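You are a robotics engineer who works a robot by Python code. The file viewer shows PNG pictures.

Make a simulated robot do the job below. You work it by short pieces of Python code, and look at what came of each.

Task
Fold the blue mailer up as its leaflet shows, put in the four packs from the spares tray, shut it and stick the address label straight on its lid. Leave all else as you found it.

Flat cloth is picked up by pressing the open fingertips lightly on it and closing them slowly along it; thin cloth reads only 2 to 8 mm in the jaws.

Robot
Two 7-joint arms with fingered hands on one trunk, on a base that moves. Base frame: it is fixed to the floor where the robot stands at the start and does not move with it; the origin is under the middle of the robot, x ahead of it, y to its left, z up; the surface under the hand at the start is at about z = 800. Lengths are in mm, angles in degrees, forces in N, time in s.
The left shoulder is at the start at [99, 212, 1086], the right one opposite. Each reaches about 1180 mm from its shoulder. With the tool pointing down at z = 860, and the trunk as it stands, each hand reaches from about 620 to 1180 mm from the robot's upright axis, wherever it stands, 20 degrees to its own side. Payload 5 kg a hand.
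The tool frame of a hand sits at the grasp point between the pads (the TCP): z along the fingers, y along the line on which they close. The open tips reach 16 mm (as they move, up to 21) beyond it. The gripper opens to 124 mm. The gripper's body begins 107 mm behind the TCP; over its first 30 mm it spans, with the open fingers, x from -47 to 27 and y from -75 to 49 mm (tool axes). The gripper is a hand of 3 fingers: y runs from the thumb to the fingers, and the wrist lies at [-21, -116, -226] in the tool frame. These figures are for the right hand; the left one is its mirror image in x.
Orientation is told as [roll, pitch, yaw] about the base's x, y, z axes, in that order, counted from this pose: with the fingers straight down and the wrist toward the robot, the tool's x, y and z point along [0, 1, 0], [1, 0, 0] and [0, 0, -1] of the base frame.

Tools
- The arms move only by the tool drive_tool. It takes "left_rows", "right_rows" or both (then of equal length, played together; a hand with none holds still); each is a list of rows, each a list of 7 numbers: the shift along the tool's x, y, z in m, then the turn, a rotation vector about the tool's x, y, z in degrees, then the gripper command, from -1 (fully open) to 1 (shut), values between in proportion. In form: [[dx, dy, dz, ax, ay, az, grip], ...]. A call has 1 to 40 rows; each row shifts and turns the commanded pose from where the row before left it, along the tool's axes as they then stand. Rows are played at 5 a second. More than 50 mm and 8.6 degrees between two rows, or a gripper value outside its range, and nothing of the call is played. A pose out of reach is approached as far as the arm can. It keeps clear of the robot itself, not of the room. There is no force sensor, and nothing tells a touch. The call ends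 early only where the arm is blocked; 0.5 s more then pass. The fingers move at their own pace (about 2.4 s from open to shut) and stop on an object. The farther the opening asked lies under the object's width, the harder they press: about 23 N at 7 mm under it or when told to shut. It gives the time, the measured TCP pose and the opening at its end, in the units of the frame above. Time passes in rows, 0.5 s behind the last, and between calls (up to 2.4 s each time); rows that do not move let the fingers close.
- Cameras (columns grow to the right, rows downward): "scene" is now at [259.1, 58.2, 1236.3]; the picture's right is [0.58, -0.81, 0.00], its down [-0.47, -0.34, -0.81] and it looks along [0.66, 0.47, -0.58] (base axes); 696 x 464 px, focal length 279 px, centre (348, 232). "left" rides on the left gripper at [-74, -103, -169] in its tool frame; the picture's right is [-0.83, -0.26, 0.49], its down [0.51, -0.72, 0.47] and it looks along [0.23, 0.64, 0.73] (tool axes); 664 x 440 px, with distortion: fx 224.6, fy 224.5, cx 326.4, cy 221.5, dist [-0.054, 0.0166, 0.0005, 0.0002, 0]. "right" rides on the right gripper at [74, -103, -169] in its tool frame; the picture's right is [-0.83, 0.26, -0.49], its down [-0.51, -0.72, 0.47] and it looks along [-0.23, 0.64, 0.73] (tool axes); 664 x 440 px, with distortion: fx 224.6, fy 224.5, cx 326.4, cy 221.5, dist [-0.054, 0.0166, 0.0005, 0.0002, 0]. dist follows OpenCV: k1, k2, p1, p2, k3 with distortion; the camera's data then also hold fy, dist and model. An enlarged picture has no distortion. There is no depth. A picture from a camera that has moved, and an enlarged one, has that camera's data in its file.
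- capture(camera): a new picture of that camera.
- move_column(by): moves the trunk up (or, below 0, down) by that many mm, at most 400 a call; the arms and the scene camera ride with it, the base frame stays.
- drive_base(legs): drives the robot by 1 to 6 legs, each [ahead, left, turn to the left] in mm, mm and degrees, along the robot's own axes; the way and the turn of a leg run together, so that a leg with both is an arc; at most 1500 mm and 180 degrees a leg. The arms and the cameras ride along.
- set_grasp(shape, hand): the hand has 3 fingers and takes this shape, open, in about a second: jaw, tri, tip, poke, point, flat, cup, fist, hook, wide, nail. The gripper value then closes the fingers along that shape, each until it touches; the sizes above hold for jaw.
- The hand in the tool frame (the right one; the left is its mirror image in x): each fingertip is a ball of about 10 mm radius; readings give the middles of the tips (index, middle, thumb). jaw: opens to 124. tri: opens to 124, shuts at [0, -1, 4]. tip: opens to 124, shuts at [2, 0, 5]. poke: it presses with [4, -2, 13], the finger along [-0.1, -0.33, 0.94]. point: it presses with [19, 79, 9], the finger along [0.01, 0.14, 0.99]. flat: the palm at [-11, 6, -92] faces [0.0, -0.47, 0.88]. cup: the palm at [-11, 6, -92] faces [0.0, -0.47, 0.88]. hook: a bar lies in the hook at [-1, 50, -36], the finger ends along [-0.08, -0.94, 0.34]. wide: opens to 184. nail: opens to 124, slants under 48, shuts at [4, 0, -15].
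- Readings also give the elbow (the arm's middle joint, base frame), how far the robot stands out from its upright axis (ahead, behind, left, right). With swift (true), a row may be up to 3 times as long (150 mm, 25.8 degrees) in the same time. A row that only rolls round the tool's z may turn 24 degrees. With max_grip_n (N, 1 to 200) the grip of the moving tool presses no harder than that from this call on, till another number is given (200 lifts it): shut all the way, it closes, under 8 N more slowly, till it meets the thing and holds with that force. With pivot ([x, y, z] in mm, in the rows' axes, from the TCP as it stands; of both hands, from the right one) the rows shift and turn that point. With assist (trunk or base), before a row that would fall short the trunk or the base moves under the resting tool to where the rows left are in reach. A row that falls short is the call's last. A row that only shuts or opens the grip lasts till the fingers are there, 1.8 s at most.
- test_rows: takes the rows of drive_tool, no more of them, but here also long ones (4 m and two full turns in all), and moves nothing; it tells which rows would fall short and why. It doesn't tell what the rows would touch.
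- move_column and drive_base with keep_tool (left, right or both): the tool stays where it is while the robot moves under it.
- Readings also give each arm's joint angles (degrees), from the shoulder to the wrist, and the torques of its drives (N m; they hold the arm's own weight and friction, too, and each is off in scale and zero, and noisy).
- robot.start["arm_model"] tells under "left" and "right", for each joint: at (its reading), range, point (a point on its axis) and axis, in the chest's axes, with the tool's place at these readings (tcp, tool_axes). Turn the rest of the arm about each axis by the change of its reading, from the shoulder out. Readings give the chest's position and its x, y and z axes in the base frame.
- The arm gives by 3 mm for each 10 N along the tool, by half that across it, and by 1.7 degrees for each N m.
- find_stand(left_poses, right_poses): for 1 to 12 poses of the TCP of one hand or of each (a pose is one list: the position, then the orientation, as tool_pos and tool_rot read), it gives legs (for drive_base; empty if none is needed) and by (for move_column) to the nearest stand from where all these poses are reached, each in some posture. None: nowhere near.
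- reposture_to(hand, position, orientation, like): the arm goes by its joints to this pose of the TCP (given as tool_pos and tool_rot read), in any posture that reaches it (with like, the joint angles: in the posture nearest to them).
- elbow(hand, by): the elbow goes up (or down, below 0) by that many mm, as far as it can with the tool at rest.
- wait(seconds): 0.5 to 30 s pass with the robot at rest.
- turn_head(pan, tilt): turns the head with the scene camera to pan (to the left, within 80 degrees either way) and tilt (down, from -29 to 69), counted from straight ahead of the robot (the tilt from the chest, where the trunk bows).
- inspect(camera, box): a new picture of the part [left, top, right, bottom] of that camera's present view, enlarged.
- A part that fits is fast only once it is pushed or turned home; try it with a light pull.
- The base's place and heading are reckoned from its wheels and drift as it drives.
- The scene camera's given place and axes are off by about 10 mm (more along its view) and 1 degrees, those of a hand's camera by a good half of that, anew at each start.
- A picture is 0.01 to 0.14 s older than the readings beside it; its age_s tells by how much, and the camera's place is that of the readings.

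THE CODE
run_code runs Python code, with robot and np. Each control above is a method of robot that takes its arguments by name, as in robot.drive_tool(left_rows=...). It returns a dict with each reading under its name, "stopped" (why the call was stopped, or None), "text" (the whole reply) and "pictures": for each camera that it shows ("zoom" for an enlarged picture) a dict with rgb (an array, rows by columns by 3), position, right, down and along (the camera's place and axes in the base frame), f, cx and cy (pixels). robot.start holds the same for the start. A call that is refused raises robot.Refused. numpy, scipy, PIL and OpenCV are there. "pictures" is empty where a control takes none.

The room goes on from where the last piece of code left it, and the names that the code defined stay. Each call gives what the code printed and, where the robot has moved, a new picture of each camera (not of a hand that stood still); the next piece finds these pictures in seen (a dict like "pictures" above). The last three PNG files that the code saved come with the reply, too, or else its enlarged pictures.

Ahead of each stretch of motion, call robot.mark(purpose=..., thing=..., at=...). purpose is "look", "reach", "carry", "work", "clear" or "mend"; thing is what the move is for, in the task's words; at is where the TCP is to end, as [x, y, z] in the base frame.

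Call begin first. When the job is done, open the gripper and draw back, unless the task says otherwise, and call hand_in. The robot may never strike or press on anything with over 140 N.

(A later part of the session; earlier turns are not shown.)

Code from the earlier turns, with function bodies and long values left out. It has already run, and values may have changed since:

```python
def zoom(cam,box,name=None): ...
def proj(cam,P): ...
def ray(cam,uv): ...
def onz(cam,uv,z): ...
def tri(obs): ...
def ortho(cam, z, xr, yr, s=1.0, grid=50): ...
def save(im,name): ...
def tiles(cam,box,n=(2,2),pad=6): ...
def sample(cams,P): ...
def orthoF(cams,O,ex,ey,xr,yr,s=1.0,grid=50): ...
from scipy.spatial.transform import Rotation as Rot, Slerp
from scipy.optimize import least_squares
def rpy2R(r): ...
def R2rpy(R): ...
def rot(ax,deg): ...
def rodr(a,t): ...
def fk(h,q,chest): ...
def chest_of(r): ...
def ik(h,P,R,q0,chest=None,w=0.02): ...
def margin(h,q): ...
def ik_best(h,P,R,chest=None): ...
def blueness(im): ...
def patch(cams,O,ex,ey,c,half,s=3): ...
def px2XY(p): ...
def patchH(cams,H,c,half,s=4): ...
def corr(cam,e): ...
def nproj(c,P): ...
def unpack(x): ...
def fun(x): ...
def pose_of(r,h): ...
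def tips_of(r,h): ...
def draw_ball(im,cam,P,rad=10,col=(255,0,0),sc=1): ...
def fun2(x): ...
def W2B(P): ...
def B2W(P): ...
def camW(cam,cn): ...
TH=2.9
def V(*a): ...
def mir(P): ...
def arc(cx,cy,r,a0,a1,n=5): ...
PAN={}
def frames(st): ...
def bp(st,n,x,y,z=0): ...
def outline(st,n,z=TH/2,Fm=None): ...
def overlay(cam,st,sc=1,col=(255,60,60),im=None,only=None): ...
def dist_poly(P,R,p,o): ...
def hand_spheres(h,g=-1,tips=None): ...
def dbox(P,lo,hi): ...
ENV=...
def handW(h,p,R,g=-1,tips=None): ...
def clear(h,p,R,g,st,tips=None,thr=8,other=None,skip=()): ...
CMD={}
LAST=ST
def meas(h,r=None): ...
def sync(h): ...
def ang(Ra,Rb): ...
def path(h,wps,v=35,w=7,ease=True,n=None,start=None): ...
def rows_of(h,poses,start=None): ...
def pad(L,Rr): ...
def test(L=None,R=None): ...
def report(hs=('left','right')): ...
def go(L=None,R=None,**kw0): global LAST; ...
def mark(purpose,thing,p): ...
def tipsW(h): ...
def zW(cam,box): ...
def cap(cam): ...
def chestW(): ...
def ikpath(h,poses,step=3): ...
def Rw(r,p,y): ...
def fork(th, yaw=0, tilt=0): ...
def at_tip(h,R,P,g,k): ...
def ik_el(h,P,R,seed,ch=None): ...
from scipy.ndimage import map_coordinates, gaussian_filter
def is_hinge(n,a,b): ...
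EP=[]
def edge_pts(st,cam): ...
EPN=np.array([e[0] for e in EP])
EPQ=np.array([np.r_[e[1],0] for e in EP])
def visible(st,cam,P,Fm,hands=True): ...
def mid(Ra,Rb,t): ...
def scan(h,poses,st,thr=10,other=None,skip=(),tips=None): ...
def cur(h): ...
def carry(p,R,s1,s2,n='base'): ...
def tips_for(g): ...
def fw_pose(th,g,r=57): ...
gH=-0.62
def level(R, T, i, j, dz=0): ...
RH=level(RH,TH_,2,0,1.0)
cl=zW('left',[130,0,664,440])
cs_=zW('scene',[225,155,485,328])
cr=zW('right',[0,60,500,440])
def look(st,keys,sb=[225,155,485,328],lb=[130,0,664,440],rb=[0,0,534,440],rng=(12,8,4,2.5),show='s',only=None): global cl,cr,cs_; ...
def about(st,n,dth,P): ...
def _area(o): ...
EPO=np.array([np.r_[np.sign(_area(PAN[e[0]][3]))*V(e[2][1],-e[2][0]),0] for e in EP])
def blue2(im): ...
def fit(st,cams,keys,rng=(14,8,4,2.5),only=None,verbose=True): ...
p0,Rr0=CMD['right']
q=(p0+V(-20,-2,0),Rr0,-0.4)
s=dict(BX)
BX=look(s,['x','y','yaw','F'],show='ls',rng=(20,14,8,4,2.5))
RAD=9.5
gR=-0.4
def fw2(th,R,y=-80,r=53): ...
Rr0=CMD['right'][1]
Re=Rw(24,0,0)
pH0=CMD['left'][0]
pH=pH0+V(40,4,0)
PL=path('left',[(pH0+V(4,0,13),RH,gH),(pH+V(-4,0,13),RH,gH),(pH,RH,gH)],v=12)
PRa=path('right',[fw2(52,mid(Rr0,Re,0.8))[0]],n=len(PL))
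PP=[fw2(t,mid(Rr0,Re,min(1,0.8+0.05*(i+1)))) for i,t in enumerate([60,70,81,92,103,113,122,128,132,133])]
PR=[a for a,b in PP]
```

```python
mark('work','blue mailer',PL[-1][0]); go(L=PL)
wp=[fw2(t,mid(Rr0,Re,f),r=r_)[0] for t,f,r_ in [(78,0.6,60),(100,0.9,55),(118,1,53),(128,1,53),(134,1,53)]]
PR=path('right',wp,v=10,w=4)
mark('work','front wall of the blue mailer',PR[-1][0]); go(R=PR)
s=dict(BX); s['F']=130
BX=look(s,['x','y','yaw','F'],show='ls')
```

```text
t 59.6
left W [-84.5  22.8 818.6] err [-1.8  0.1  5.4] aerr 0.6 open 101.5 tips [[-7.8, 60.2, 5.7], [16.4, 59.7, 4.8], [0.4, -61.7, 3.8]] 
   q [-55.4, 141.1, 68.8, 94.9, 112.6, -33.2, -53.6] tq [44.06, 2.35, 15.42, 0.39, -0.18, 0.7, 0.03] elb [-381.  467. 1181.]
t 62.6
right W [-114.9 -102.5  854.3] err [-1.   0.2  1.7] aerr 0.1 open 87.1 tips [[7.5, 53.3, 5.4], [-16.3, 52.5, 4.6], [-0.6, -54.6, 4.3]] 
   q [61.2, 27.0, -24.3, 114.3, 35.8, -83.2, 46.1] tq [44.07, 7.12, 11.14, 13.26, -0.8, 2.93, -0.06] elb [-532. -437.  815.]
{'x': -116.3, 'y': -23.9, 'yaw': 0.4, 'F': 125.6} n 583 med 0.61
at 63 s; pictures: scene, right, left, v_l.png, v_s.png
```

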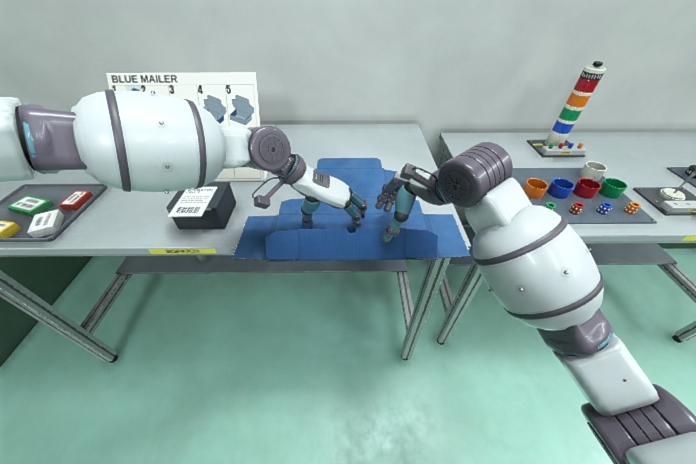

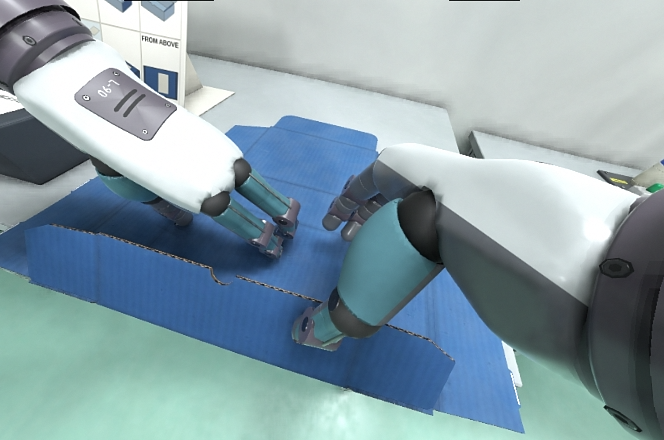

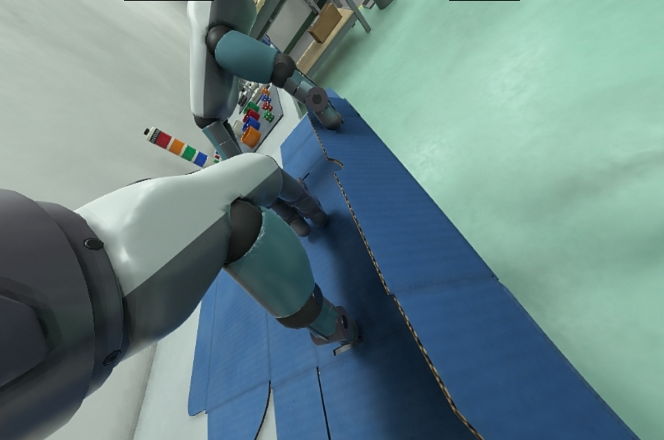

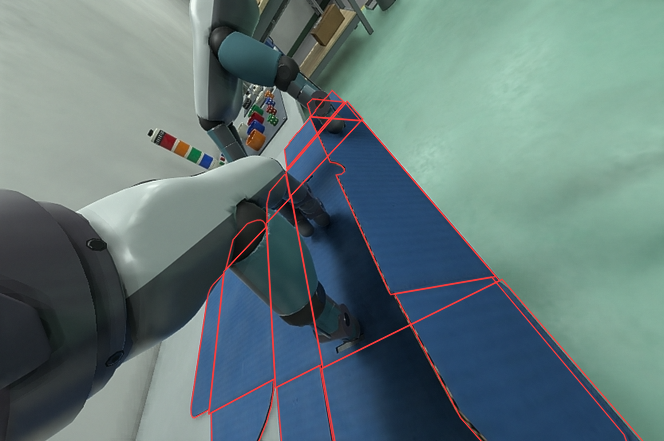

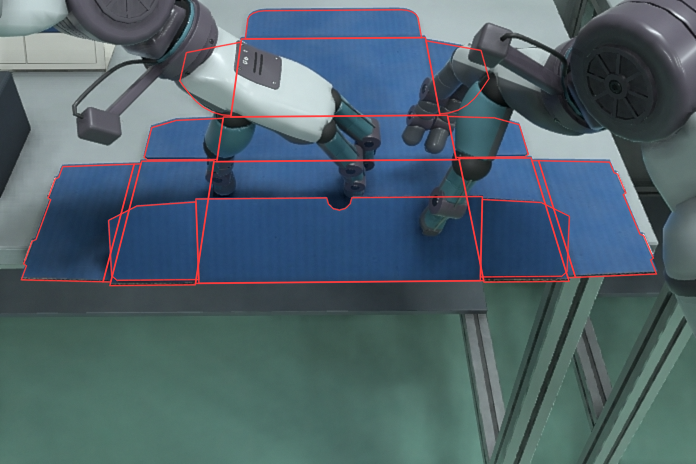

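```python
p0,Rr0=CMD['right']; loc=tips_for(gR)[2]; G0=p0+Rr0@loc
PR=[(about(BX,'F',d,G0)-Rr0@loc,Rr0,gR) for d in (4,6.5)]
go(R=PR); s=dict(BX); s['F']=132
BX=look(s,['x','y','yaw','F'],show='')
FMAX=BX['F']
PR=path('right',[(about(s,'F',-30,G0)+V(0,0,4)-Rr0@loc,Rr0,gR),(V(-228,-104,882)-Rr0@loc,Rr0,gR)],v=13)
mark('clear','front wall of the blue mailer',PR[-1][0]); go(R=PR)
s['F']=88; BX=look(s,['x','y','yaw','F'],show='ls')
print(clear('right',*meas('right'),1,BX,tips=LAST['right_fingertips'],thr=35))
```

```text
t 63.3
right W [-108.8 -103.6  851. ] err [ 0.1 -0.9  1.7] aerr 0.1 open 85.7 tips [[7.5, 53.3, 5.4], [-16.3, 52.5, 4.6], [-0.2, -54.8, 2.9]] 
   q [61.4, 26.8, -24.4, 113.5, 35.8, -82.8, 45.8] tq [46.27, 6.25, 10.35, 12.04, -0.84, 2.66, -0.21] elb [-531. -435.  816.]
{'x': -114.5, 'y': -24.1, 'yaw': 1.0, 'F': 130.2} n 583 med 0.63
t 65.3
right W [-173.6 -105.3  884.9] err [ 0.7  0.1 -0.3] aerr 0.1 open 89.1 tips [[7.5, 53.3, 5.4], [-16.3, 52.5, 4.6], [-0.1, -54.0, 4.4]] 
   q [58.7, 29.0, -22.4, 124.3, 36.6, -88.8, 50.3] tq [40.27, 8.03, 11.27, 13.0, -0.14, 1.87, -0.41] elb [-549. -451.  811.]
{'x': -114.4, 'y': -24.2, 'yaw': 1.1, 'F': 86.6} n 491 med 0.7
['thb-F:18.9']
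at 65 s; pictures: scene, right, v_l.png, v_s.png
```

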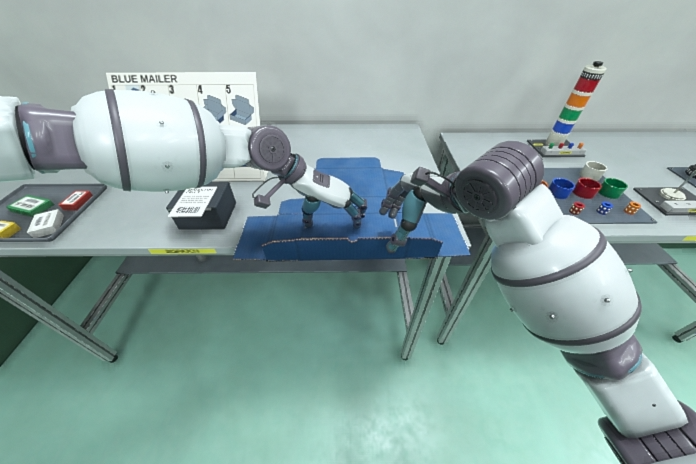

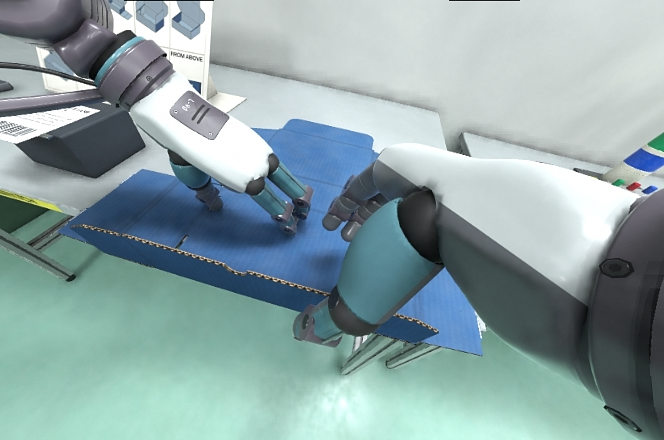

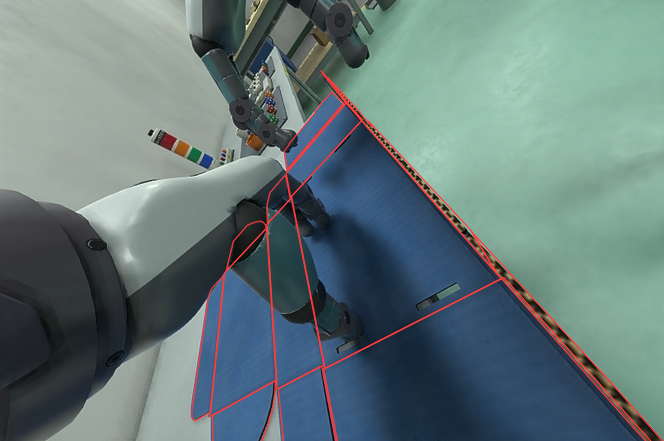

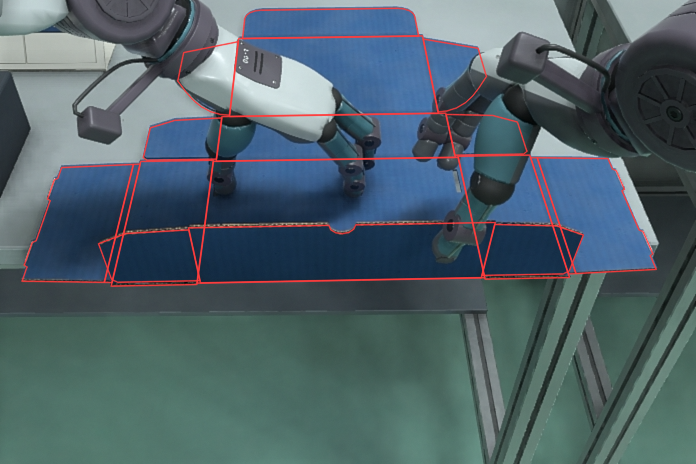

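```python
TH_=np.array([[-7.8,59.8,5.2],[16.4,59.7,4.8],[0.1,-61,4.2]])
RS=level(rot('y',-3)@Rw(0,0,-76),TH_,2,0,-22)
def see_pose(a,lift=0,press=0):
    s=dict(BX); s['see']=a
    R=rot('y',-a*0.45)@RS
    return (bp(s,'base',-59,98,TH/2+RAD+lift-press)-R@TH_[2],R,gH),s
PL=path('left',[(CMD['left'][0]+V(-3,0,16),RH,gH),see_pose(0,12)[0],see_pose(0,2)[0]],v=16)
gR=0.0
Rf=fork(22,3,0); pw=at_tip('right',Rf,V(62,-262,872),gR,0)
Rr0=CMD['right'][1]
PR=path('right',[(CMD['right'][0]+V(15,-45,45),mid(Rr0,Rf,0.15),-0.3),(pw+V(-25,-25,25),mid(Rr0,Rf,0.8),gR),(pw,Rf,gR)],v=30,w=7.5)
SS=[see_pose(a) for a in (3,7,11,15,19,22,25)]
scan('left',PL,BX,8,other=PR); scan('right',PR,BX,15); scan('left',[a for a,b in SS],[b for a,b in SS],8)
ikpath('right',PR,4); ikpath('left',PL+[a for a,b in SS],4); test(PL,PR)
s=dict(SS[-1][1],B=-8,lid=-4); print(clear('right',*PR[-1],s,thr=40), bp(s,'lid',165,-100))
```

```text
left 0 ['idxtip-table:1.9', 'idxtip-base:-1.0', 'thbtip-oL:7.7']
left 7 ['thbtip-base:8.0', 'thb-F:3.8']
left 8 ['thbtip-base:1.8', 'thb-F:3.3']
left 0 ['thbtip-base:-0.2', 'thb-F:4.6']
left 1 ['thbtip-base:-0.2', 'thb-F:7.0']
left 2 ['thbtip-base:-0.2']
left 3 ['thbtip-base:-0.2']
left 4 ['thbtip-base:-0.2']
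left 5 ['thbtip-base:-0.2']
left 6 ['thbtip-base:-0.2']
0 [ 59.  29. -21. 124.  39. -90.  51.] e 0.0 m 20 elb [-548. -454.  816.]
4 [ 62.  28.  -7. 111.  56. -96.  58.] e 0.0 m 19 elb [-529. -455.  830.]
8 [ 69.  26.  -1.  87.  64. -99.  64.] e 0.0 m 16 elb [-483. -441.  858.]
12 [ 75.  22.   4.  70.  67. -99.  79.] e 0.0 m 16 elb [-445. -410.  877.]
14 [ 74.  19.   6.  68.  68. -97.  85.] e 0.0 m 18 elb [-446. -391.  866.]
0 [-55. 141.  69.  95. 112. -33. -53.] e 0.0 m 6 elb [-385.  465. 1187.]
4 [-53. 137.  67. 102. 113. -29. -43.] e 0.0 m 10 elb [-406.  492. 1197.]
8 [-53. 134.  65. 107. 113. -23. -35.] e 0.0 m 13 elb [-422.  511. 1193.]
12 [-49. 135.  59. 110. 101. -15. -28.] e 0.0 m 12 elb [-424.  511. 1214.]
15 [-49. 134.  57. 113.  82. -11. -12.] e 0.0 m 13 elb [-427.  514. 1215.]
every row is in reach
left fingertips at the last pose, as now bent (base frame): [[575.0, 82.0, 836.0], [595.0, 94.0, 837.0], [528.0, 192.0, 815.0]]
right fingertips at the last pose, as now bent (base frame): [[838.0, -80.0, 860.0], [816.0, -83.0, 851.0], [792.0, -91.0, 957.0]]
['mid-table:25.9'] [  37.19 -121.03  878.26]
at 65 s; pictures: scene
```

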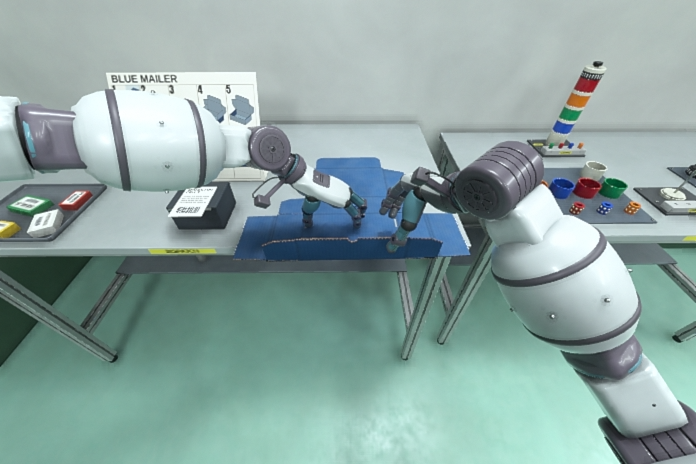

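```python
mark('reach','back wall of the blue mailer',PR[-1][0])
PLs=PL+[a for a,b in SS]
PLs=[PL[0]]*0+PLs
go(PLs,PR); print(tipsW('left'),tipsW('right'))
s=dict(SS[-1][1],B=-8,lid=-4,see=22)
BX=look(s,['x','y','yaw','see','B','lid','F'],sb=[225,125,500,308],show='rs',rng=(25,18,12,8,4,2.5))
```

```text
t 69.1
left W [-169.    15.   820.7] err [-1.3 -0.3 -1.7] aerr 0.7 open 100.8 tips [[-7.7, 60.0, 5.3], [16.4, 59.7, 4.8], [0.1, -60.8, 3.2]] 
   q [-47.6, 134.8, 55.1, 113.1, 80.6, -10.7, -9.9] tq [41.87, 3.04, 16.48, 1.47, 0.03, 0.85, 0.38] elb [-422.  508. 1224.]
right W [  39.7 -266.7  904.5] err [ 1.  -0.5 -1.8] aerr 0.2 open 62.4 tips [[7.9, 40.9, 5.8], [-16.0, 41.4, 5.4], [0.0, -42.0, 4.0]] 
   q [73.5, 19.6, 4.8, 68.2, 69.3, -96.8, 85.5] tq [59.72, 11.07, 5.72, 18.97, 1.03, 0.89, -0.22] elb [-444. -396.  867.]
[[-162.96  -45.    827.46]
 [-140.43  -38.63  833.23]
 [-180.18   72.53  804.01]] [[  62.68 -261.23  869.69]
 [  40.73 -260.44  860.24]
 [  24.09 -262.78  943.5 ]]
{'x': -115.9, 'y': -24.7, 'yaw': 0.9, 'see': 22.2, 'B': -5.2, 'lid': 1.4, 'F': 87.1} n 593 med 0.61
at 69 s; pictures: scene, right, left, v_r.png, v_s.png
```

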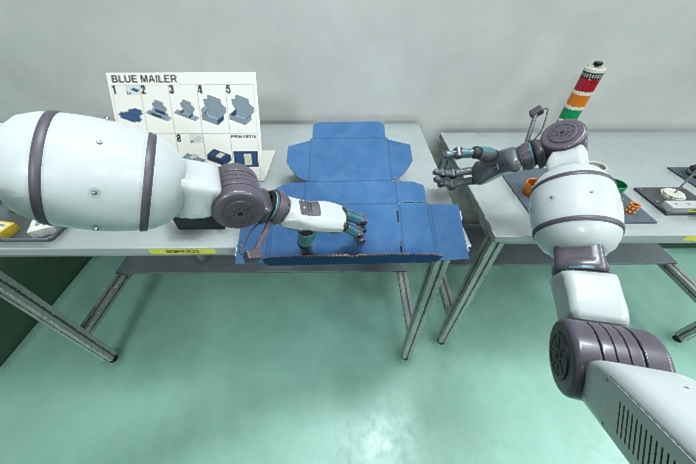

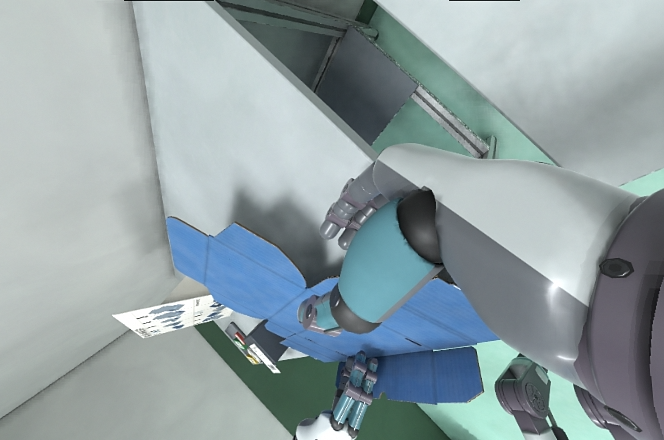

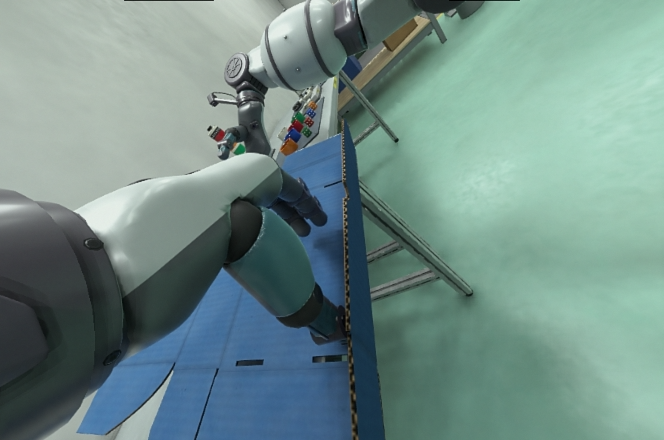

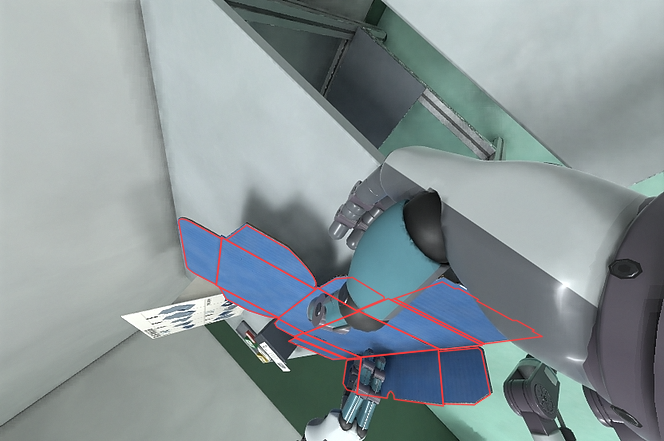

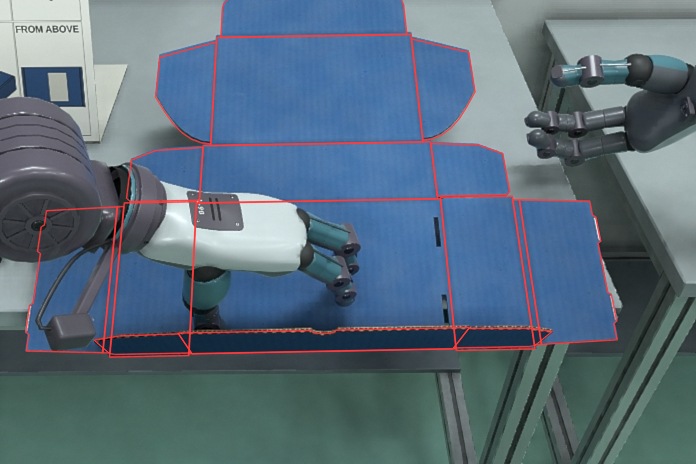

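```python
def pen(h,p,R,g,st,marg=5,free=(),skip=(),other=None,tips=None,envm=8):
    P,r_,N=handW(h,p,R,g,tips); Fm=frames(st); out=[]
    for n in PAN:
        if n in skip: continue
        d=dist_poly(P,*Fm[n],PAN[n][3])-r_; m=np.full(len(d),float(marg))
        for (hn,pn) in free:
            if pn==n:
                k=np.where(N==hn+'tip')[0][0]; m[k]=-1.0; m[k-1]=-1.0; m[k-2]=0; m[k-3]=1; m[k-4]=2
        out.append(np.maximum(m-d,0))
    for n,b in ENV.items(): out.append(np.maximum(envm-(dbox(P,*b)-r_),0))
    if other is not None:
        P2,r2,_=other; out.append(np.maximum(12-((np.linalg.norm(P[:,None]-P2,axis=-1)-r2).min(1)-r_),0))
    return np.concatenate(out)
def opt_pose(h,R0_,g,st,k,target,wt=(1,1,1),wr=0.6,**kw):
    T=tips_for(g)*([-1,1,1] if h=='left' else 1); p0=target-R0_@T[k]
    def dec(x):
        R=Rot.from_rotvec(np.radians(x[3:])).as_matrix()@R0_; return target+x[:3]-R@T[k],R
    def f(x):
        p,R=dec(x); return np.r_[x[:3]*wt,wr*x[3:],1.5*pen(h,p,R,g,st,**kw)]
    s=least_squares(f,np.zeros(6),diff_step=None,max_nfev=25); p,R=dec(s.x)
    return (p,R,g),s.x
SE=dict(BX)
FL={k:BX[k] for k in ('x','y','yaw','F')}
fr=[(a,b) for a in ('idx','mid') for b in ('B','lid')]
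ins,x=opt_pose('right',fork(18,0,0),gR,SE,1,bp(SE,'lid',166,-98,-17),free=fr); print(x,clear('right',*ins,SE,thr=10))
RH2=level(rot('y',-26)@Rw(0,0,-90),TH_,2,0,0.5); pH2=bp(FL,'base',-10,104,TH/2+RAD)-RH2@TH_[2]
oL=handW('left',pH2,RH2,gH)
ARC=[]
for th in [42,55,70,85,100,112,124,136]:
    rm=np.interp(th,[40,100,136],[86,58,54]); psi=min(th,70+0.35*(th-70)); beta=np.interp(th,[40,100],[0,-22])
    s=dict(FL,B=th,lid=np.interp(th,[40,90,100,136],[3,3,0,-28]))
    a,x=opt_pose('right',fork(psi,beta,0),gR,s,1,bp(s,'B',78.7+rm,-98,-11),free=fr,other=oL)
    ARC.append((a,s)); print(th,x.round(1),R2rpy(a[1]).round(),clear('right',*a,s,thr=6,other=oL),'| L',clear('left',pH2,RH2,gH,s,thr=10,skip=('table','base','oL')))
ikpath('right',[ins]+[a for a,s in ARC],1)
ikpath('left',path('left',[(pH2,RH2,gH)]),2)
```

```text
[0. 0. 0. 0. 0. 0.] ['idxtip-lid:5.2', 'idx-flR:5.9']
42 [ 1.3  0.1 -1.3  0.8  2.2  1.1] [91. 50.  2.] ['midtip-lid:2.0', 'idx-flR:4.6'] | L []
55 [ 1.6  0.2 -1.   0.6  2.3  1.3] [85. 37.  2.] ['midtip-B:3.0', 'midtip-lid:1.7', 'idx-flR:4.6'] | L []
70 [ 1.8  0.  -0.5  0.4  2.5  1.4] [80. 23.  2.] ['midtip-B:1.4', 'midtip-lid:1.4', 'idx-flR:4.6'] | L []
85 [0. 0. 0. 0. 0. 0.] [74. 15.  0.] ['midtip-B:-0.5', 'midtip-lid:1.9', 'idx-flR:5.7'] | L []
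100 [0. 0. 0. 0. 0. 0.] [68. 10.  0.] ['midtip-B:-0.5', 'palm-flR:6.0'] | L []
112 [0. 0. 0. 0. 0. 0.] [68.  5.  0.] ['midtip-B:-0.5', 'palm-flR:5.9'] | L []
124 [0. 0. 0. 0. 0. 0.] [68.  1. -0.] ['midtip-B:-0.4', 'palm-flR:5.7'] | L []
136 [0. 0. 0. 0. 0. 0.] [68. -3. -0.] ['midtip-B:-0.5', 'palm-flR:5.5'] | L []
0 [ 75.  12.  -2.  70.  64. -95.  93.] e 0.0 m 20 elb [-428. -328.  859.]
1 [ 67.  11.   1.  79.  66. -85.  76.] e 0.0 m 30 elb [-476. -325.  812.]
2 [ 63.  12.   1.  85.  67. -82.  64.] e 0.0 m 33 elb [-498. -330.  797.]
3 [ 59.  12.   2.  91.  68. -77.  51.] e 0.0 m 35 elb [-527. -335.  779.]
4 [ 56.  13.   1.  97.  65. -75.  46.] e 0.0 m 36 elb [-551. -343.  766.]
5 [ 54.  15.  -0. 101.  63. -73.  42.] e 0.0 m 38 elb [-567. -352.  761.]
6 [ 51.  14.   1. 103.  64. -71.  38.] e 0.0 m 37 elb [-588. -350.  750.]
7 [ 48.  14.   2. 105.  65. -68.  33.] e 0.0 m 37 elb [-608. -347.  741.]
8 [ 45.  13.   2. 106.  67. -65.  28.] e 0.0 m 36 elb [-628. -342.  733.]
0 [-47. 136.  54. 112.  81. -10. -12.] e 0.0 m 11 elb [-420.  506. 1228.]
2 [-45. 139.  53. 111.  79. -13. -17.] e 0.0 m 8 elb [-407.  487. 1243.]
4 [-44. 141.  52. 110.  77. -14. -20.] e 0.0 m 6 elb [-398.  473. 1253.]
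at 69 s; pictures: none, as the robot has not moved
```

```python
PR=path('right',[(ins[0]+V(2,-70,0),ins[1],gR),ins],v=25)
scan('right',PR,SE,5)
mark('reach','back wall of the blue mailer',ins[0]); go(R=PR)
pL0,RL0=CMD['left']
PL=path('left',[(pL0+V(6,0,20),mid(RL0,RH2,0.15),gH),(pH2+V(-4,0,28),mid(RL0,RH2,0.9),gH),(pH2+V(0,0,8),RH2,gH)],v=10,w=5)+[(pH2+V(0,0,z),RH2,gH) for z in (3,-2,-6,-8)]
scan('left',PL[3:-3],dict(FL,see=13,B=6),4)
mark('work','blue mailer',PL[-1][0]); go(L=PL); print(tipsW('left'))
s=dict(FL,B=40,lid=-2,see=0)
BX=look(s,['x','y','yaw','see','B','lid','F'],sb=[225,105,500,288],show='rs',rng=(25,18,12,8,4,2.5))
```

```text
t 71.2
right W [  47.1 -125.5  901.5] err [ 0.9 -0.2 -0.1] aerr 0.4 open 62.4 tips [[7.9, 40.9, 5.8], [-16.0, 41.4, 5.4], [0.0, -42.0, 4.0]] 
   q [74.7, 12.5, -3.0, 70.5, 65.7, -94.0, 93.8] tq [61.38, 6.18, 4.61, 20.34, 1.3, 0.95, -0.35] elb [-427. -333.  860.]
left 5 ['thbtip-base:1.5']
left 6 ['thbtip-base:-3.4']
t 74.3
left W [-130.9   15.8  821.9] err [-1.5 -2.5  9.6] aerr 0.4 open 100.6 tips [[-7.4, 58.5, 4.4], [16.4, 59.7, 4.8], [4.0, -62.1, 2.5]] 
   q [-46.6, 139.5, 55.4, 109.8, 75.6, -16.8, -20.4] tq [30.54, 3.41, 6.3, 0.76, 0.35, -0.9, 0.55] elb [-402.  480. 1237.]
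[[-135.62  -42.86  816.42]
 [-114.1   -43.76  826.63]
 [-126.18   77.89  819.59]]
{'x': -126.9, 'y': -22.4, 'yaw': 0.3, 'see': 11.1, 'B': 12.8, 'lid': 4.3, 'F': 86.3} n 550 med 0.52
at 74 s; pictures: scene, right, left, v_r.png, v_s.png
```

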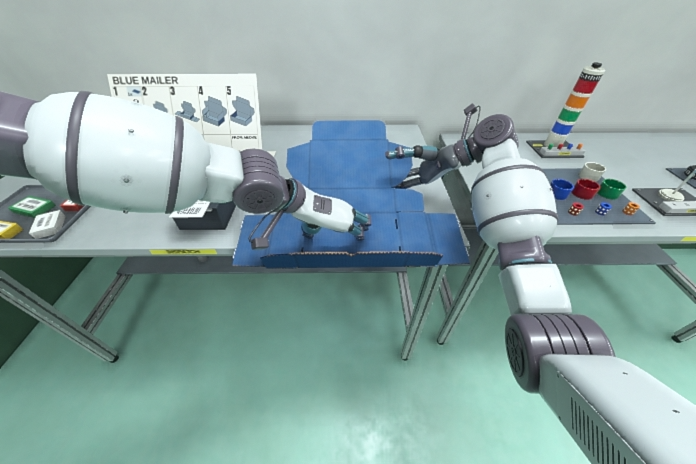

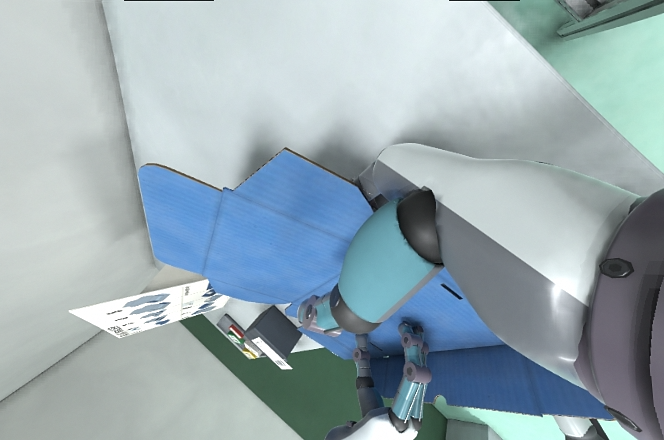

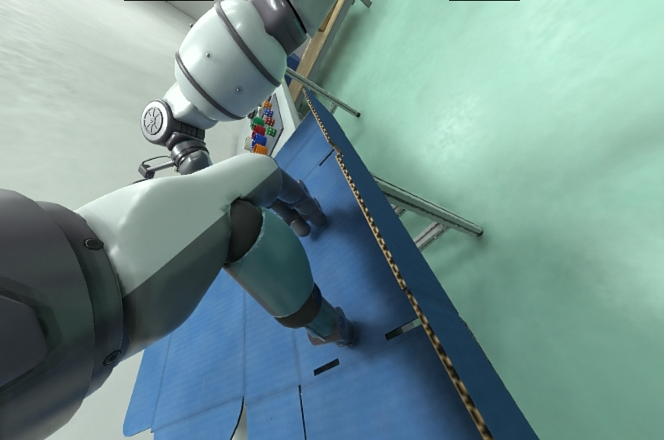

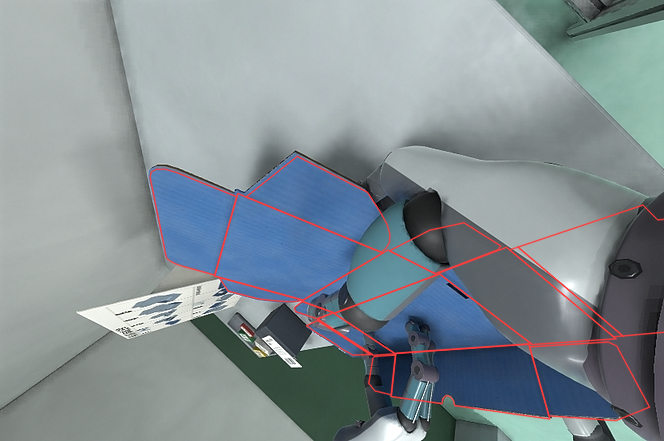

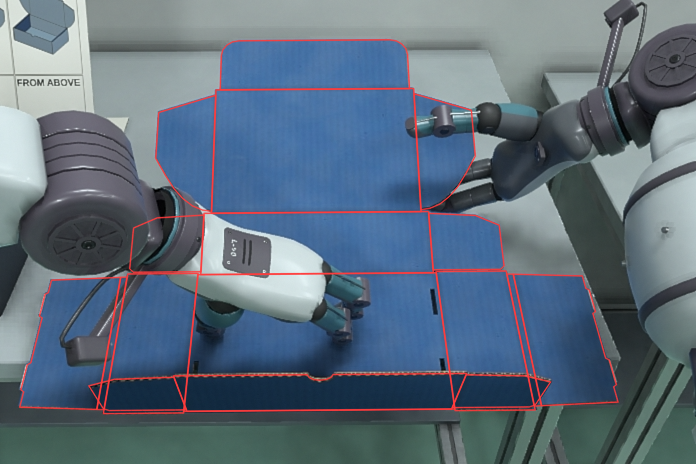

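```python
FL={'x':-119,'y':-22.4,'yaw':0.3,'F':86.3}
pH3=bp(FL,'base',42,104,TH/2+RAD)-RH2@TH_[2]
pL0=CMD['left'][0]
PL=path('left',[(pL0+V(3,0,30),RH2,gH),(pH3+V(-14,0,38),RH2,gH),(pH3+V(-8,0,24),RH2,gH)],v=12,ease=False)
n0=len(PL)
dn=[(-7,18),(-5,12),(-3,7),(-1,2),(0,-2),(0,-5),(0,-6)]
PL+=[(pH3+V(dx,0,z),RH2,gH) for dx,z in dn]
pR0,RR0=CMD['right']
PR=cur('right')*n0+[(pR0+V(8+dx*8/7,0,0),RR0,gR) for dx,z in dn]
scan('left',PL[2:n0],dict(FL,x=-127,see=18,B=3),6)
mark('mend','blue mailer',PL[-1][0]); go(PL,PR); print(tipsW('left'))
s=dict(FL,B=38,lid=4,see=0)
BX=look(s,['x','y','yaw','see','B','lid','F'],sb=[225,105,500,288],show='rs',rng=(25,18,12,8,4,2.5))
```

```text
left 4 ['thbtip-base:1.1']
t 77.7
left W [-81.4  20.4 820. ] err [-2.  -0.6  5.7] aerr 0.3 open 104.3 tips [[-8.6, 58.5, 6.0], [16.4, 59.7, 4.8], [1.5, -60.5, 3.4]] 
   q [-48.5, 141.7, 56.9, 101.5, 95.8, -16.5, -40.8] tq [40.52, 3.69, 12.91, -0.63, 0.14, 0.17, 0.33] elb [-387.  467. 1230.]
right W [  55.  -125.4  902. ] err [ 0.8 -0.1  0.4] aerr 0.3 open 62.3 tips [[7.9, 40.9, 5.8], [-14.9, 38.8, 5.1], [0.0, -42.0, 4.0]] 
   q [75.3, 12.3, -3.2, 68.4, 65.5, -93.3, 92.6] tq [64.99, 6.49, 4.09, 22.05, 1.64, 1.43, -0.4] elb [-427. -331.  867.]
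[[-86.37 -38.43 813.  ]
 [-64.41 -39.13 825.03]
 [-78.78  80.76 815.38]]
{'x': -126.1, 'y': -23.4, 'yaw': 1.6, 'see': 0.9, 'B': 31.4, 'lid': 6.0, 'F': 87.3} n 483 med 0.67
at 78 s; pictures: scene, right, left, v_r.png, v_s.png
```

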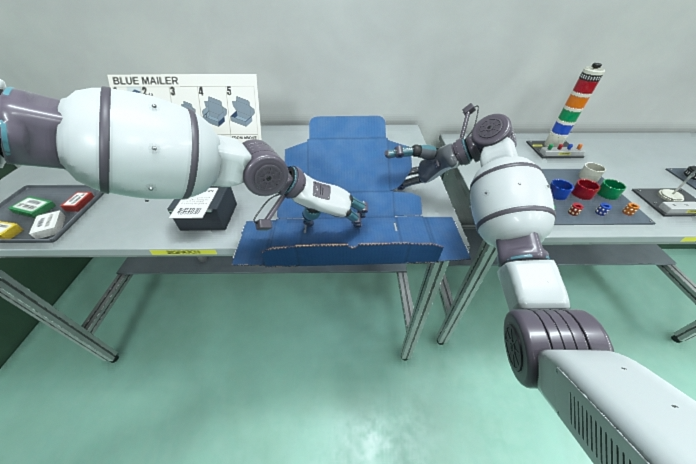

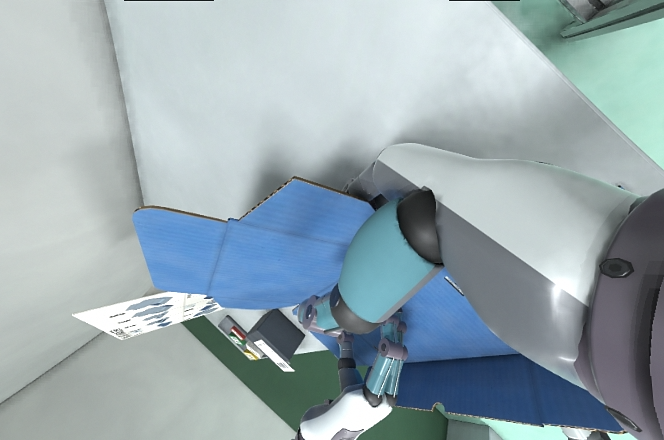

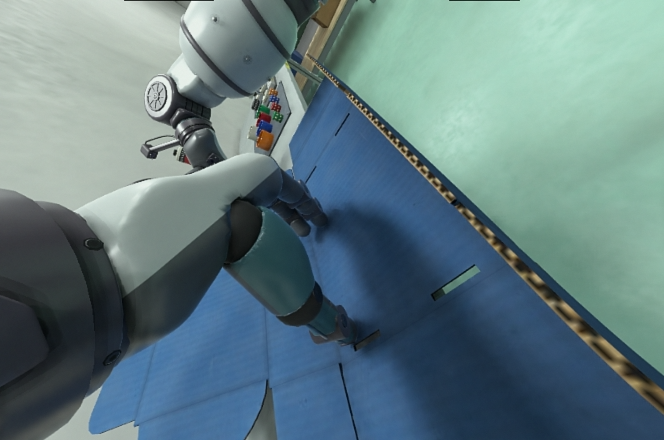

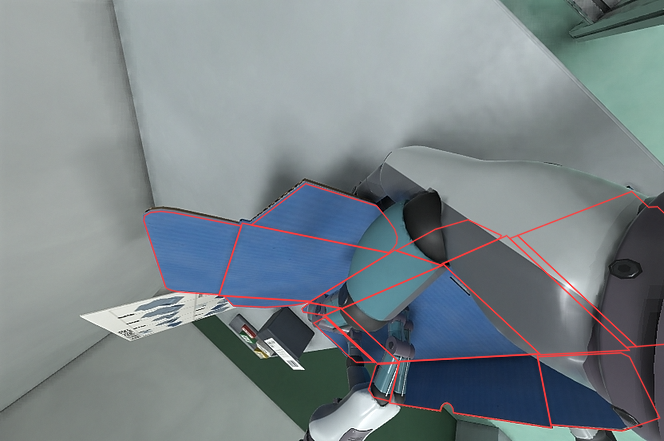

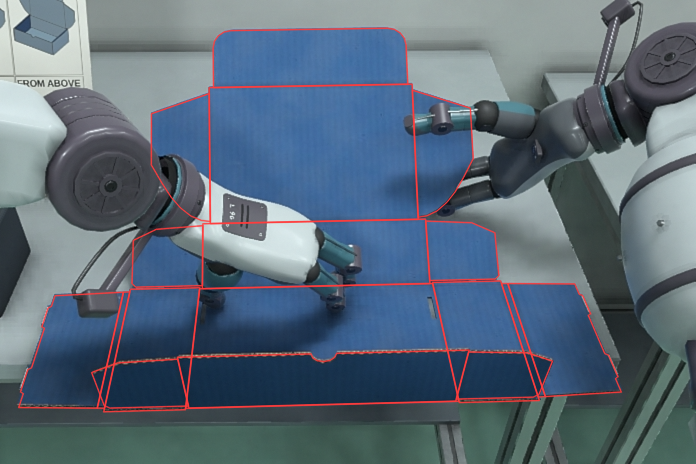

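```python
FL={k:BX[k] for k in ('x','y','yaw','F')}
R_,p_=frames(BX)['lid']; print((tipsW('right')-p_)@R_)
oL=handW('left',*meas('left'),tips=LAST['left_fingertips'])
def bw(th,rm,lid,st,oL,y=-96,beta=None,off=11):
    psi=min(th,70+0.35*(th-70)); beta=np.interp(th,[50,105],[0,-22]) if beta is None else beta
    s=dict(st,B=th,lid=lid)
    tg=bp(s,'B' if rm<72.5 else 'lid',78.7+rm,y,-off)
    a,x=opt_pose('right',rot('z',st['yaw'])@fork(psi,beta,0),gR,s,1,tg,free=fr,other=oL)
    return a,s,x
ARC=[]
for th,rm in [(45,100),(60,93),(75,83),(90,70),(103,60)]:
    a,s,x=bw(th,rm,5,FL,oL); ARC.append(a); print(th,x.round(1),R2rpy(a[1]).round(),clear('right',*a,s,thr=5,other=oL),'| L',clear('left',*meas('left'),gH,s,thr=15,skip=('table','base','oL')))
PR=path('right',ARC,v=10,w=6); print(len(PR)); test(R=PR)
```

```text
[[ 210.55 -101.93  -19.54]
 [ 189.86 -101.92   -9.73]
 [ 231.59 -102.7    61.05]]
45 [ 1.2  0.2 -1.   0.7  1.8  1.1] [91. 47.  3.] ['midtip-lid:1.1', 'idx-flR:4.6'] | L []
60 [ 1.2  0.2 -0.6  0.3  1.7  1.1] [86. 32.  3.] ['midtip-lid:0.9', 'idx-flR:4.6'] | L ['midtip-B:14.4']
75 [ 0.5  0.  -0.1  0.1  0.7  0.5] [80. 19.  2.] ['midtip-B:4.2', 'midtip-lid:0.1', 'idx-flR:4.9'] | L ['midtip-B:11.1']
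90 [0. 0. 0. 0. 0. 0.] [74. 13.  2.] ['midtip-B:-0.4', 'midtip-lid:-0.2'] | L ['midtip-B:6.4']
103 [0. 0. 0. 0. 0. 0.] [69.  8.  2.] ['midtip-B:-0.4'] | L ['midtip-B:1.3', 'flange-lid:4.1', 'flange-tuck:12.1', 'flange-flL:-2.8']
17
every row is in reach
right fingertips at the last pose, as now bent (base frame): [[697.0, 45.0, 887.0], [694.0, 35.0, 866.0], [617.0, 20.0, 892.0]]
at 78 s; pictures: scene
```

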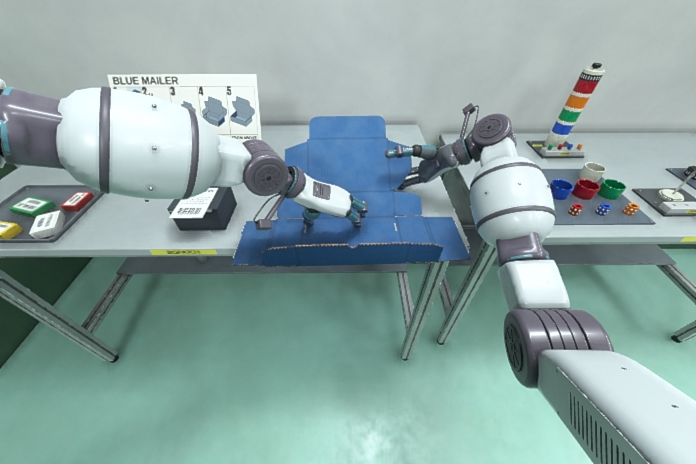

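```python
mark('work','back wall of the blue mailer',PR[-1][0]); go(R=PR)
s=dict(FL,B=97,lid=3,see=0)
BX=look(s,['x','y','yaw','see','B','lid','F'],sb=[205,75,520,285],show='rs',rng=(25,18,12,8,4,2.5))
```

```text
t 81.6
right W [ -84.8 -118.4  891.4] err [ 0.9 -1.   4.3] aerr 0.8 open 62.5 tips [[7.9, 40.9, 5.8], [-15.3, 40.2, 4.6], [0.0, -42.0, 4.0]] 
   q [52.1, 15.4, -0.6, 101.8, 66.1, -71.8, 40.6] tq [40.58, 7.89, 4.83, 18.09, 0.98, -0.01, -0.52] elb [-577. -360.  762.]
{'x': -128.6, 'y': -23.7, 'yaw': 0.9, 'see': -0.1, 'B': 97.5, 'lid': 0.6, 'F': 86.8} n 506 med 0.61
at 82 s; pictures: scene, right, left, v_r.png, v_s.png
```

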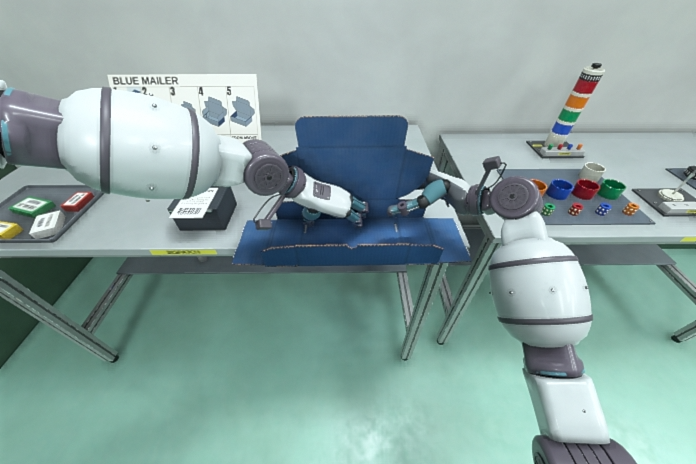

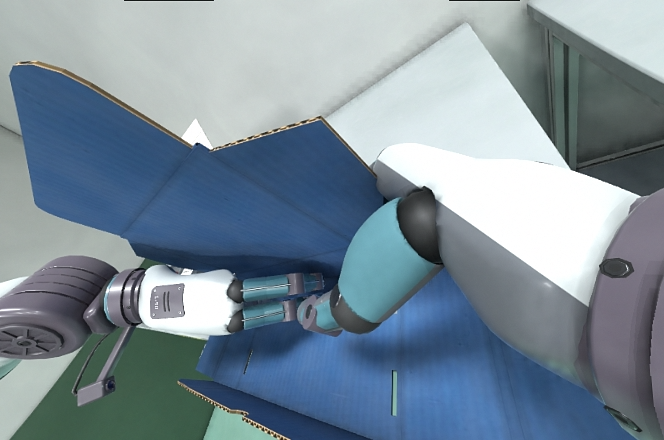

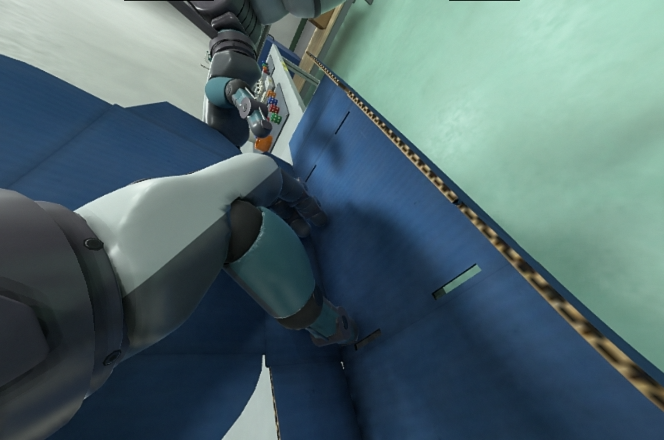

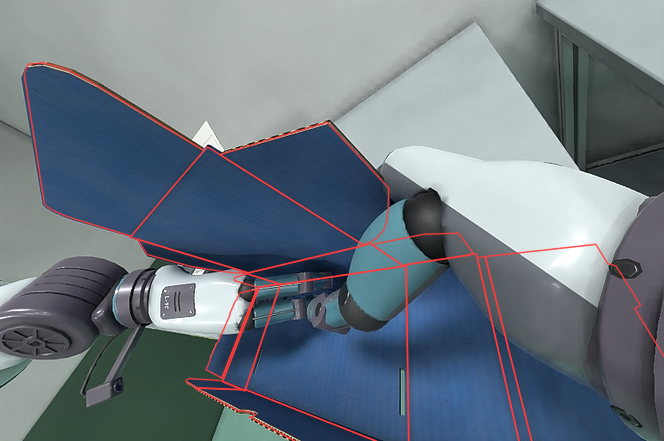

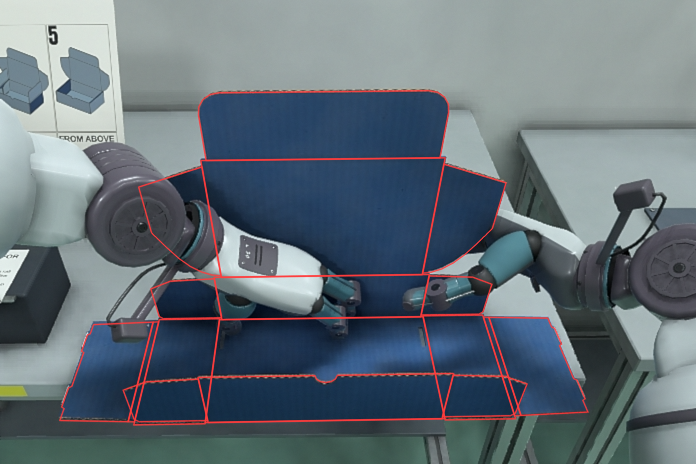

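```python
FL={k:BX[k] for k in ('x','y','yaw','F')}
R_,p_=frames(BX)['B']; print((tipsW('right')-p_)@R_)
RH4=level(rot('y',-31)@Rw(0,0,-90),TH_,2,0,1.0); pH4=bp(FL,'base',7,104,TH/2+RAD)-RH4@TH_[2]
oL=handW('left',pH4,RH4,gH); print(pH4+TH_@RH4.T)
def bw(th,rm,lid,st,oL,y=-96,beta=-22,off=11,psi=None):
    psi=min(th+12,70+0.35*(th-70)) if psi is None else psi
    s=dict(st,B=th,lid=lid)
    tg=bp(s,'B' if rm<72.5 else 'lid',78.7+rm,y,-off)
    a,x=opt_pose('right',rot('z',st['yaw'])@fork(psi,beta,0),gR,s,1,tg,free=fr,other=oL)
    return a,s,x
BACK=[bw(80,66,0,FL,oL,beta=-18)[0],bw(56,70,-2,FL,oL,beta=-12)[0]]
print(clear('right',*BACK[-1],dict(FL,B=57,lid=-2),thr=8))
ARC=[]
for th,rm,lid in [(80,69,2),(100,64,2),(115,59,0),(128,55,-12),(140,52,-24)]:
    a,s,x=bw(th,rm,lid,FL,oL,beta=np.interp(th,[56,100],[-12,-22])); ARC.append(a); print(th,x.round(1),R2rpy(a[1]).round(),clear('right',*a,s,thr=5,other=oL),'| L',clear('left',pH4,RH4,gH,s,thr=15,skip=('table','base','oL')))
PRb=path('right',BACK,v=12,w=6); PRf=path('right',ARC,v=10,w=6,start=PRb[-1])
pL0=CMD['left'][0]
PL=path('left',[(pL0+V(-3,0,14),RH2,gH),(pH4+V(3,0,9),RH4,gH),(pH4+V(0,0,-2),RH4,gH)],v=11,ease=False)+[(pH4+V(0,0,-7),RH4,gH),(pH4+V(0,0,-8),RH4,gH)]
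ikpath('left',PL,3); test(PL,PRb+PRf)
```

```text
[[164.81 -86.88 -16.06]
 [144.47 -96.23  -9.79]
 [180.31 -91.9   65.63]]
[[-129.5   -40.5   813.67]
 [-108.94  -39.98  826.43]
 [-123.23   80.4   814.67]]
['midtip-B:5.8', 'idxtip-lid:3.7', 'idx-flR:5.8']
80 [ 0.4 -0.  -0.1  0.1  0.6  0.3] [73. 17.  1.] ['midtip-B:-0.1', 'midtip-lid:0.5', 'palm-flR:5.0'] | L []
100 [ 0.  -0.1  0.   0.2  0.1  0.1] [68. 10.  1.] ['midtip-B:-0.4', 'midtip-lid:2.5', 'palm-flR:5.0'] | L []
115 [-0.1 -0.  -0.   0.3 -0.4 -0.3] [68.  4.  1.] ['midtip-B:-0.6', 'thb-flR:5.0'] | L []
128 [0. 0. 0. 0. 0. 0.] [68. -0.  1.] ['midtip-B:-0.5'] | L ['flange-lid:8.0', 'flange-tuck:10.0', 'flange-flL:6.2']
140 [0. 0. 0. 0. 0. 0.] [68. -4.  1.] ['midtip-B:-0.5'] | L ['mid-B:4.2', 'flange-lid:-5.3', 'flange-tuck:-2.9', 'flange-flL:-6.6']
0 [-48. 142.  57. 102.  96. -17. -41.] e 0.0 m 5 elb [-388.  465. 1234.]
3 [-49. 139.  58. 108.  75. -17. -23.] e 0.0 m 8 elb [-401.  483. 1228.]
6 [-54. 136.  63. 111.  62. -21. -15.] e 0.0 m 11 elb [-413.  501. 1196.]
8 [-55. 136.  63. 111.  61. -20. -14.] e 0.0 m 11 elb [-412.  501. 1191.]
every row is in reach
left fingertips at the last pose, as now bent (base frame): [[597.0, 92.0, 803.0], [617.0, 98.0, 815.0], [576.0, 211.0, 805.0]]
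right fingertips at the last pose, as now bent (base frame): [[659.0, 35.0, 868.0], [662.0, 26.0, 846.0], [580.0, 11.0, 855.0]]
at 82 s; pictures: scene
```

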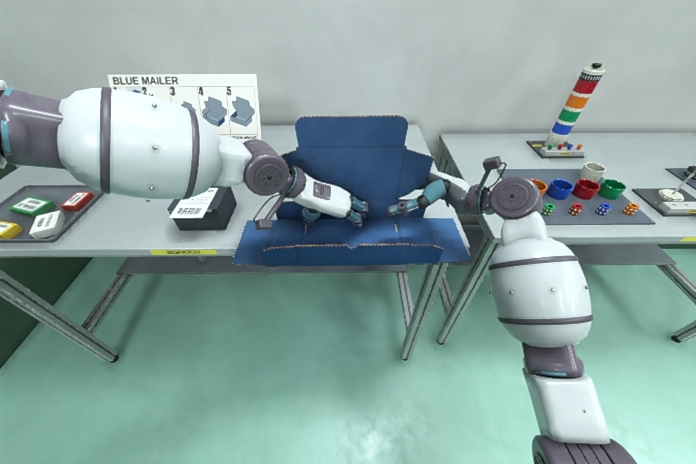

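```python
mark('work','back wall of the blue mailer',PRb[-1][0])
go(cur('left')*len(PRb)+PL,PRb); print(tipsW('left'))
s=dict(FL,B=59,lid=-2,see=0)
BX=look(s,['x','y','yaw','see','B','lid','F'],sb=[205,75,520,285],show='s',rng=(25,18,12,8,4,2.5))
print(clear('right',*meas('right'),0,BX,tips=LAST['right_fingertips'],thr=15))
```

```text
t 85.6
left W [-127.6   17.9  817.8] err [-2.1 -1.6  5.6] aerr 0.5 open 98.9 tips [[-6.8, 60.2, 3.9], [16.4, 59.7, 4.8], [1.7, -62.1, 2.8]] 
   q [-51.6, 136.5, 60.7, 111.8, 59.3, -19.1, -11.3] tq [35.89, 3.44, 10.54, 1.0, 0.4, -0.14, 0.3] elb [-410.  499. 1204.]
right W [ -21.4 -122.7  889.9] err [0.5 0.4 1.7] aerr 0.3 open 62.9 tips [[7.9, 40.9, 5.8], [-15.9, 40.2, 5.7], [0.0, -42.0, 4.0]] 
   q [62.8, 13.7, -0.7, 84.6, 70.7, -81.9, 55.7] tq [54.15, 7.17, 4.38, 19.74, 1.42, 1.03, -0.42] elb [-505. -344.  797.]
[[-131.37  -42.49  813.26]
 [-111.06  -41.56  824.48]
 [-124.62   79.93  813.9 ]]
{'x': -128.8, 'y': -23.8, 'yaw': 0.6, 'see': 1.1, 'B': 52.3, 'lid': 2.0, 'F': 88.0} n 513 med 0.6
['midtip-B:1.7', 'idxtip-lid:0.9', 'idx-flR:3.0']
at 86 s; pictures: scene, right, left, v_s.png
```

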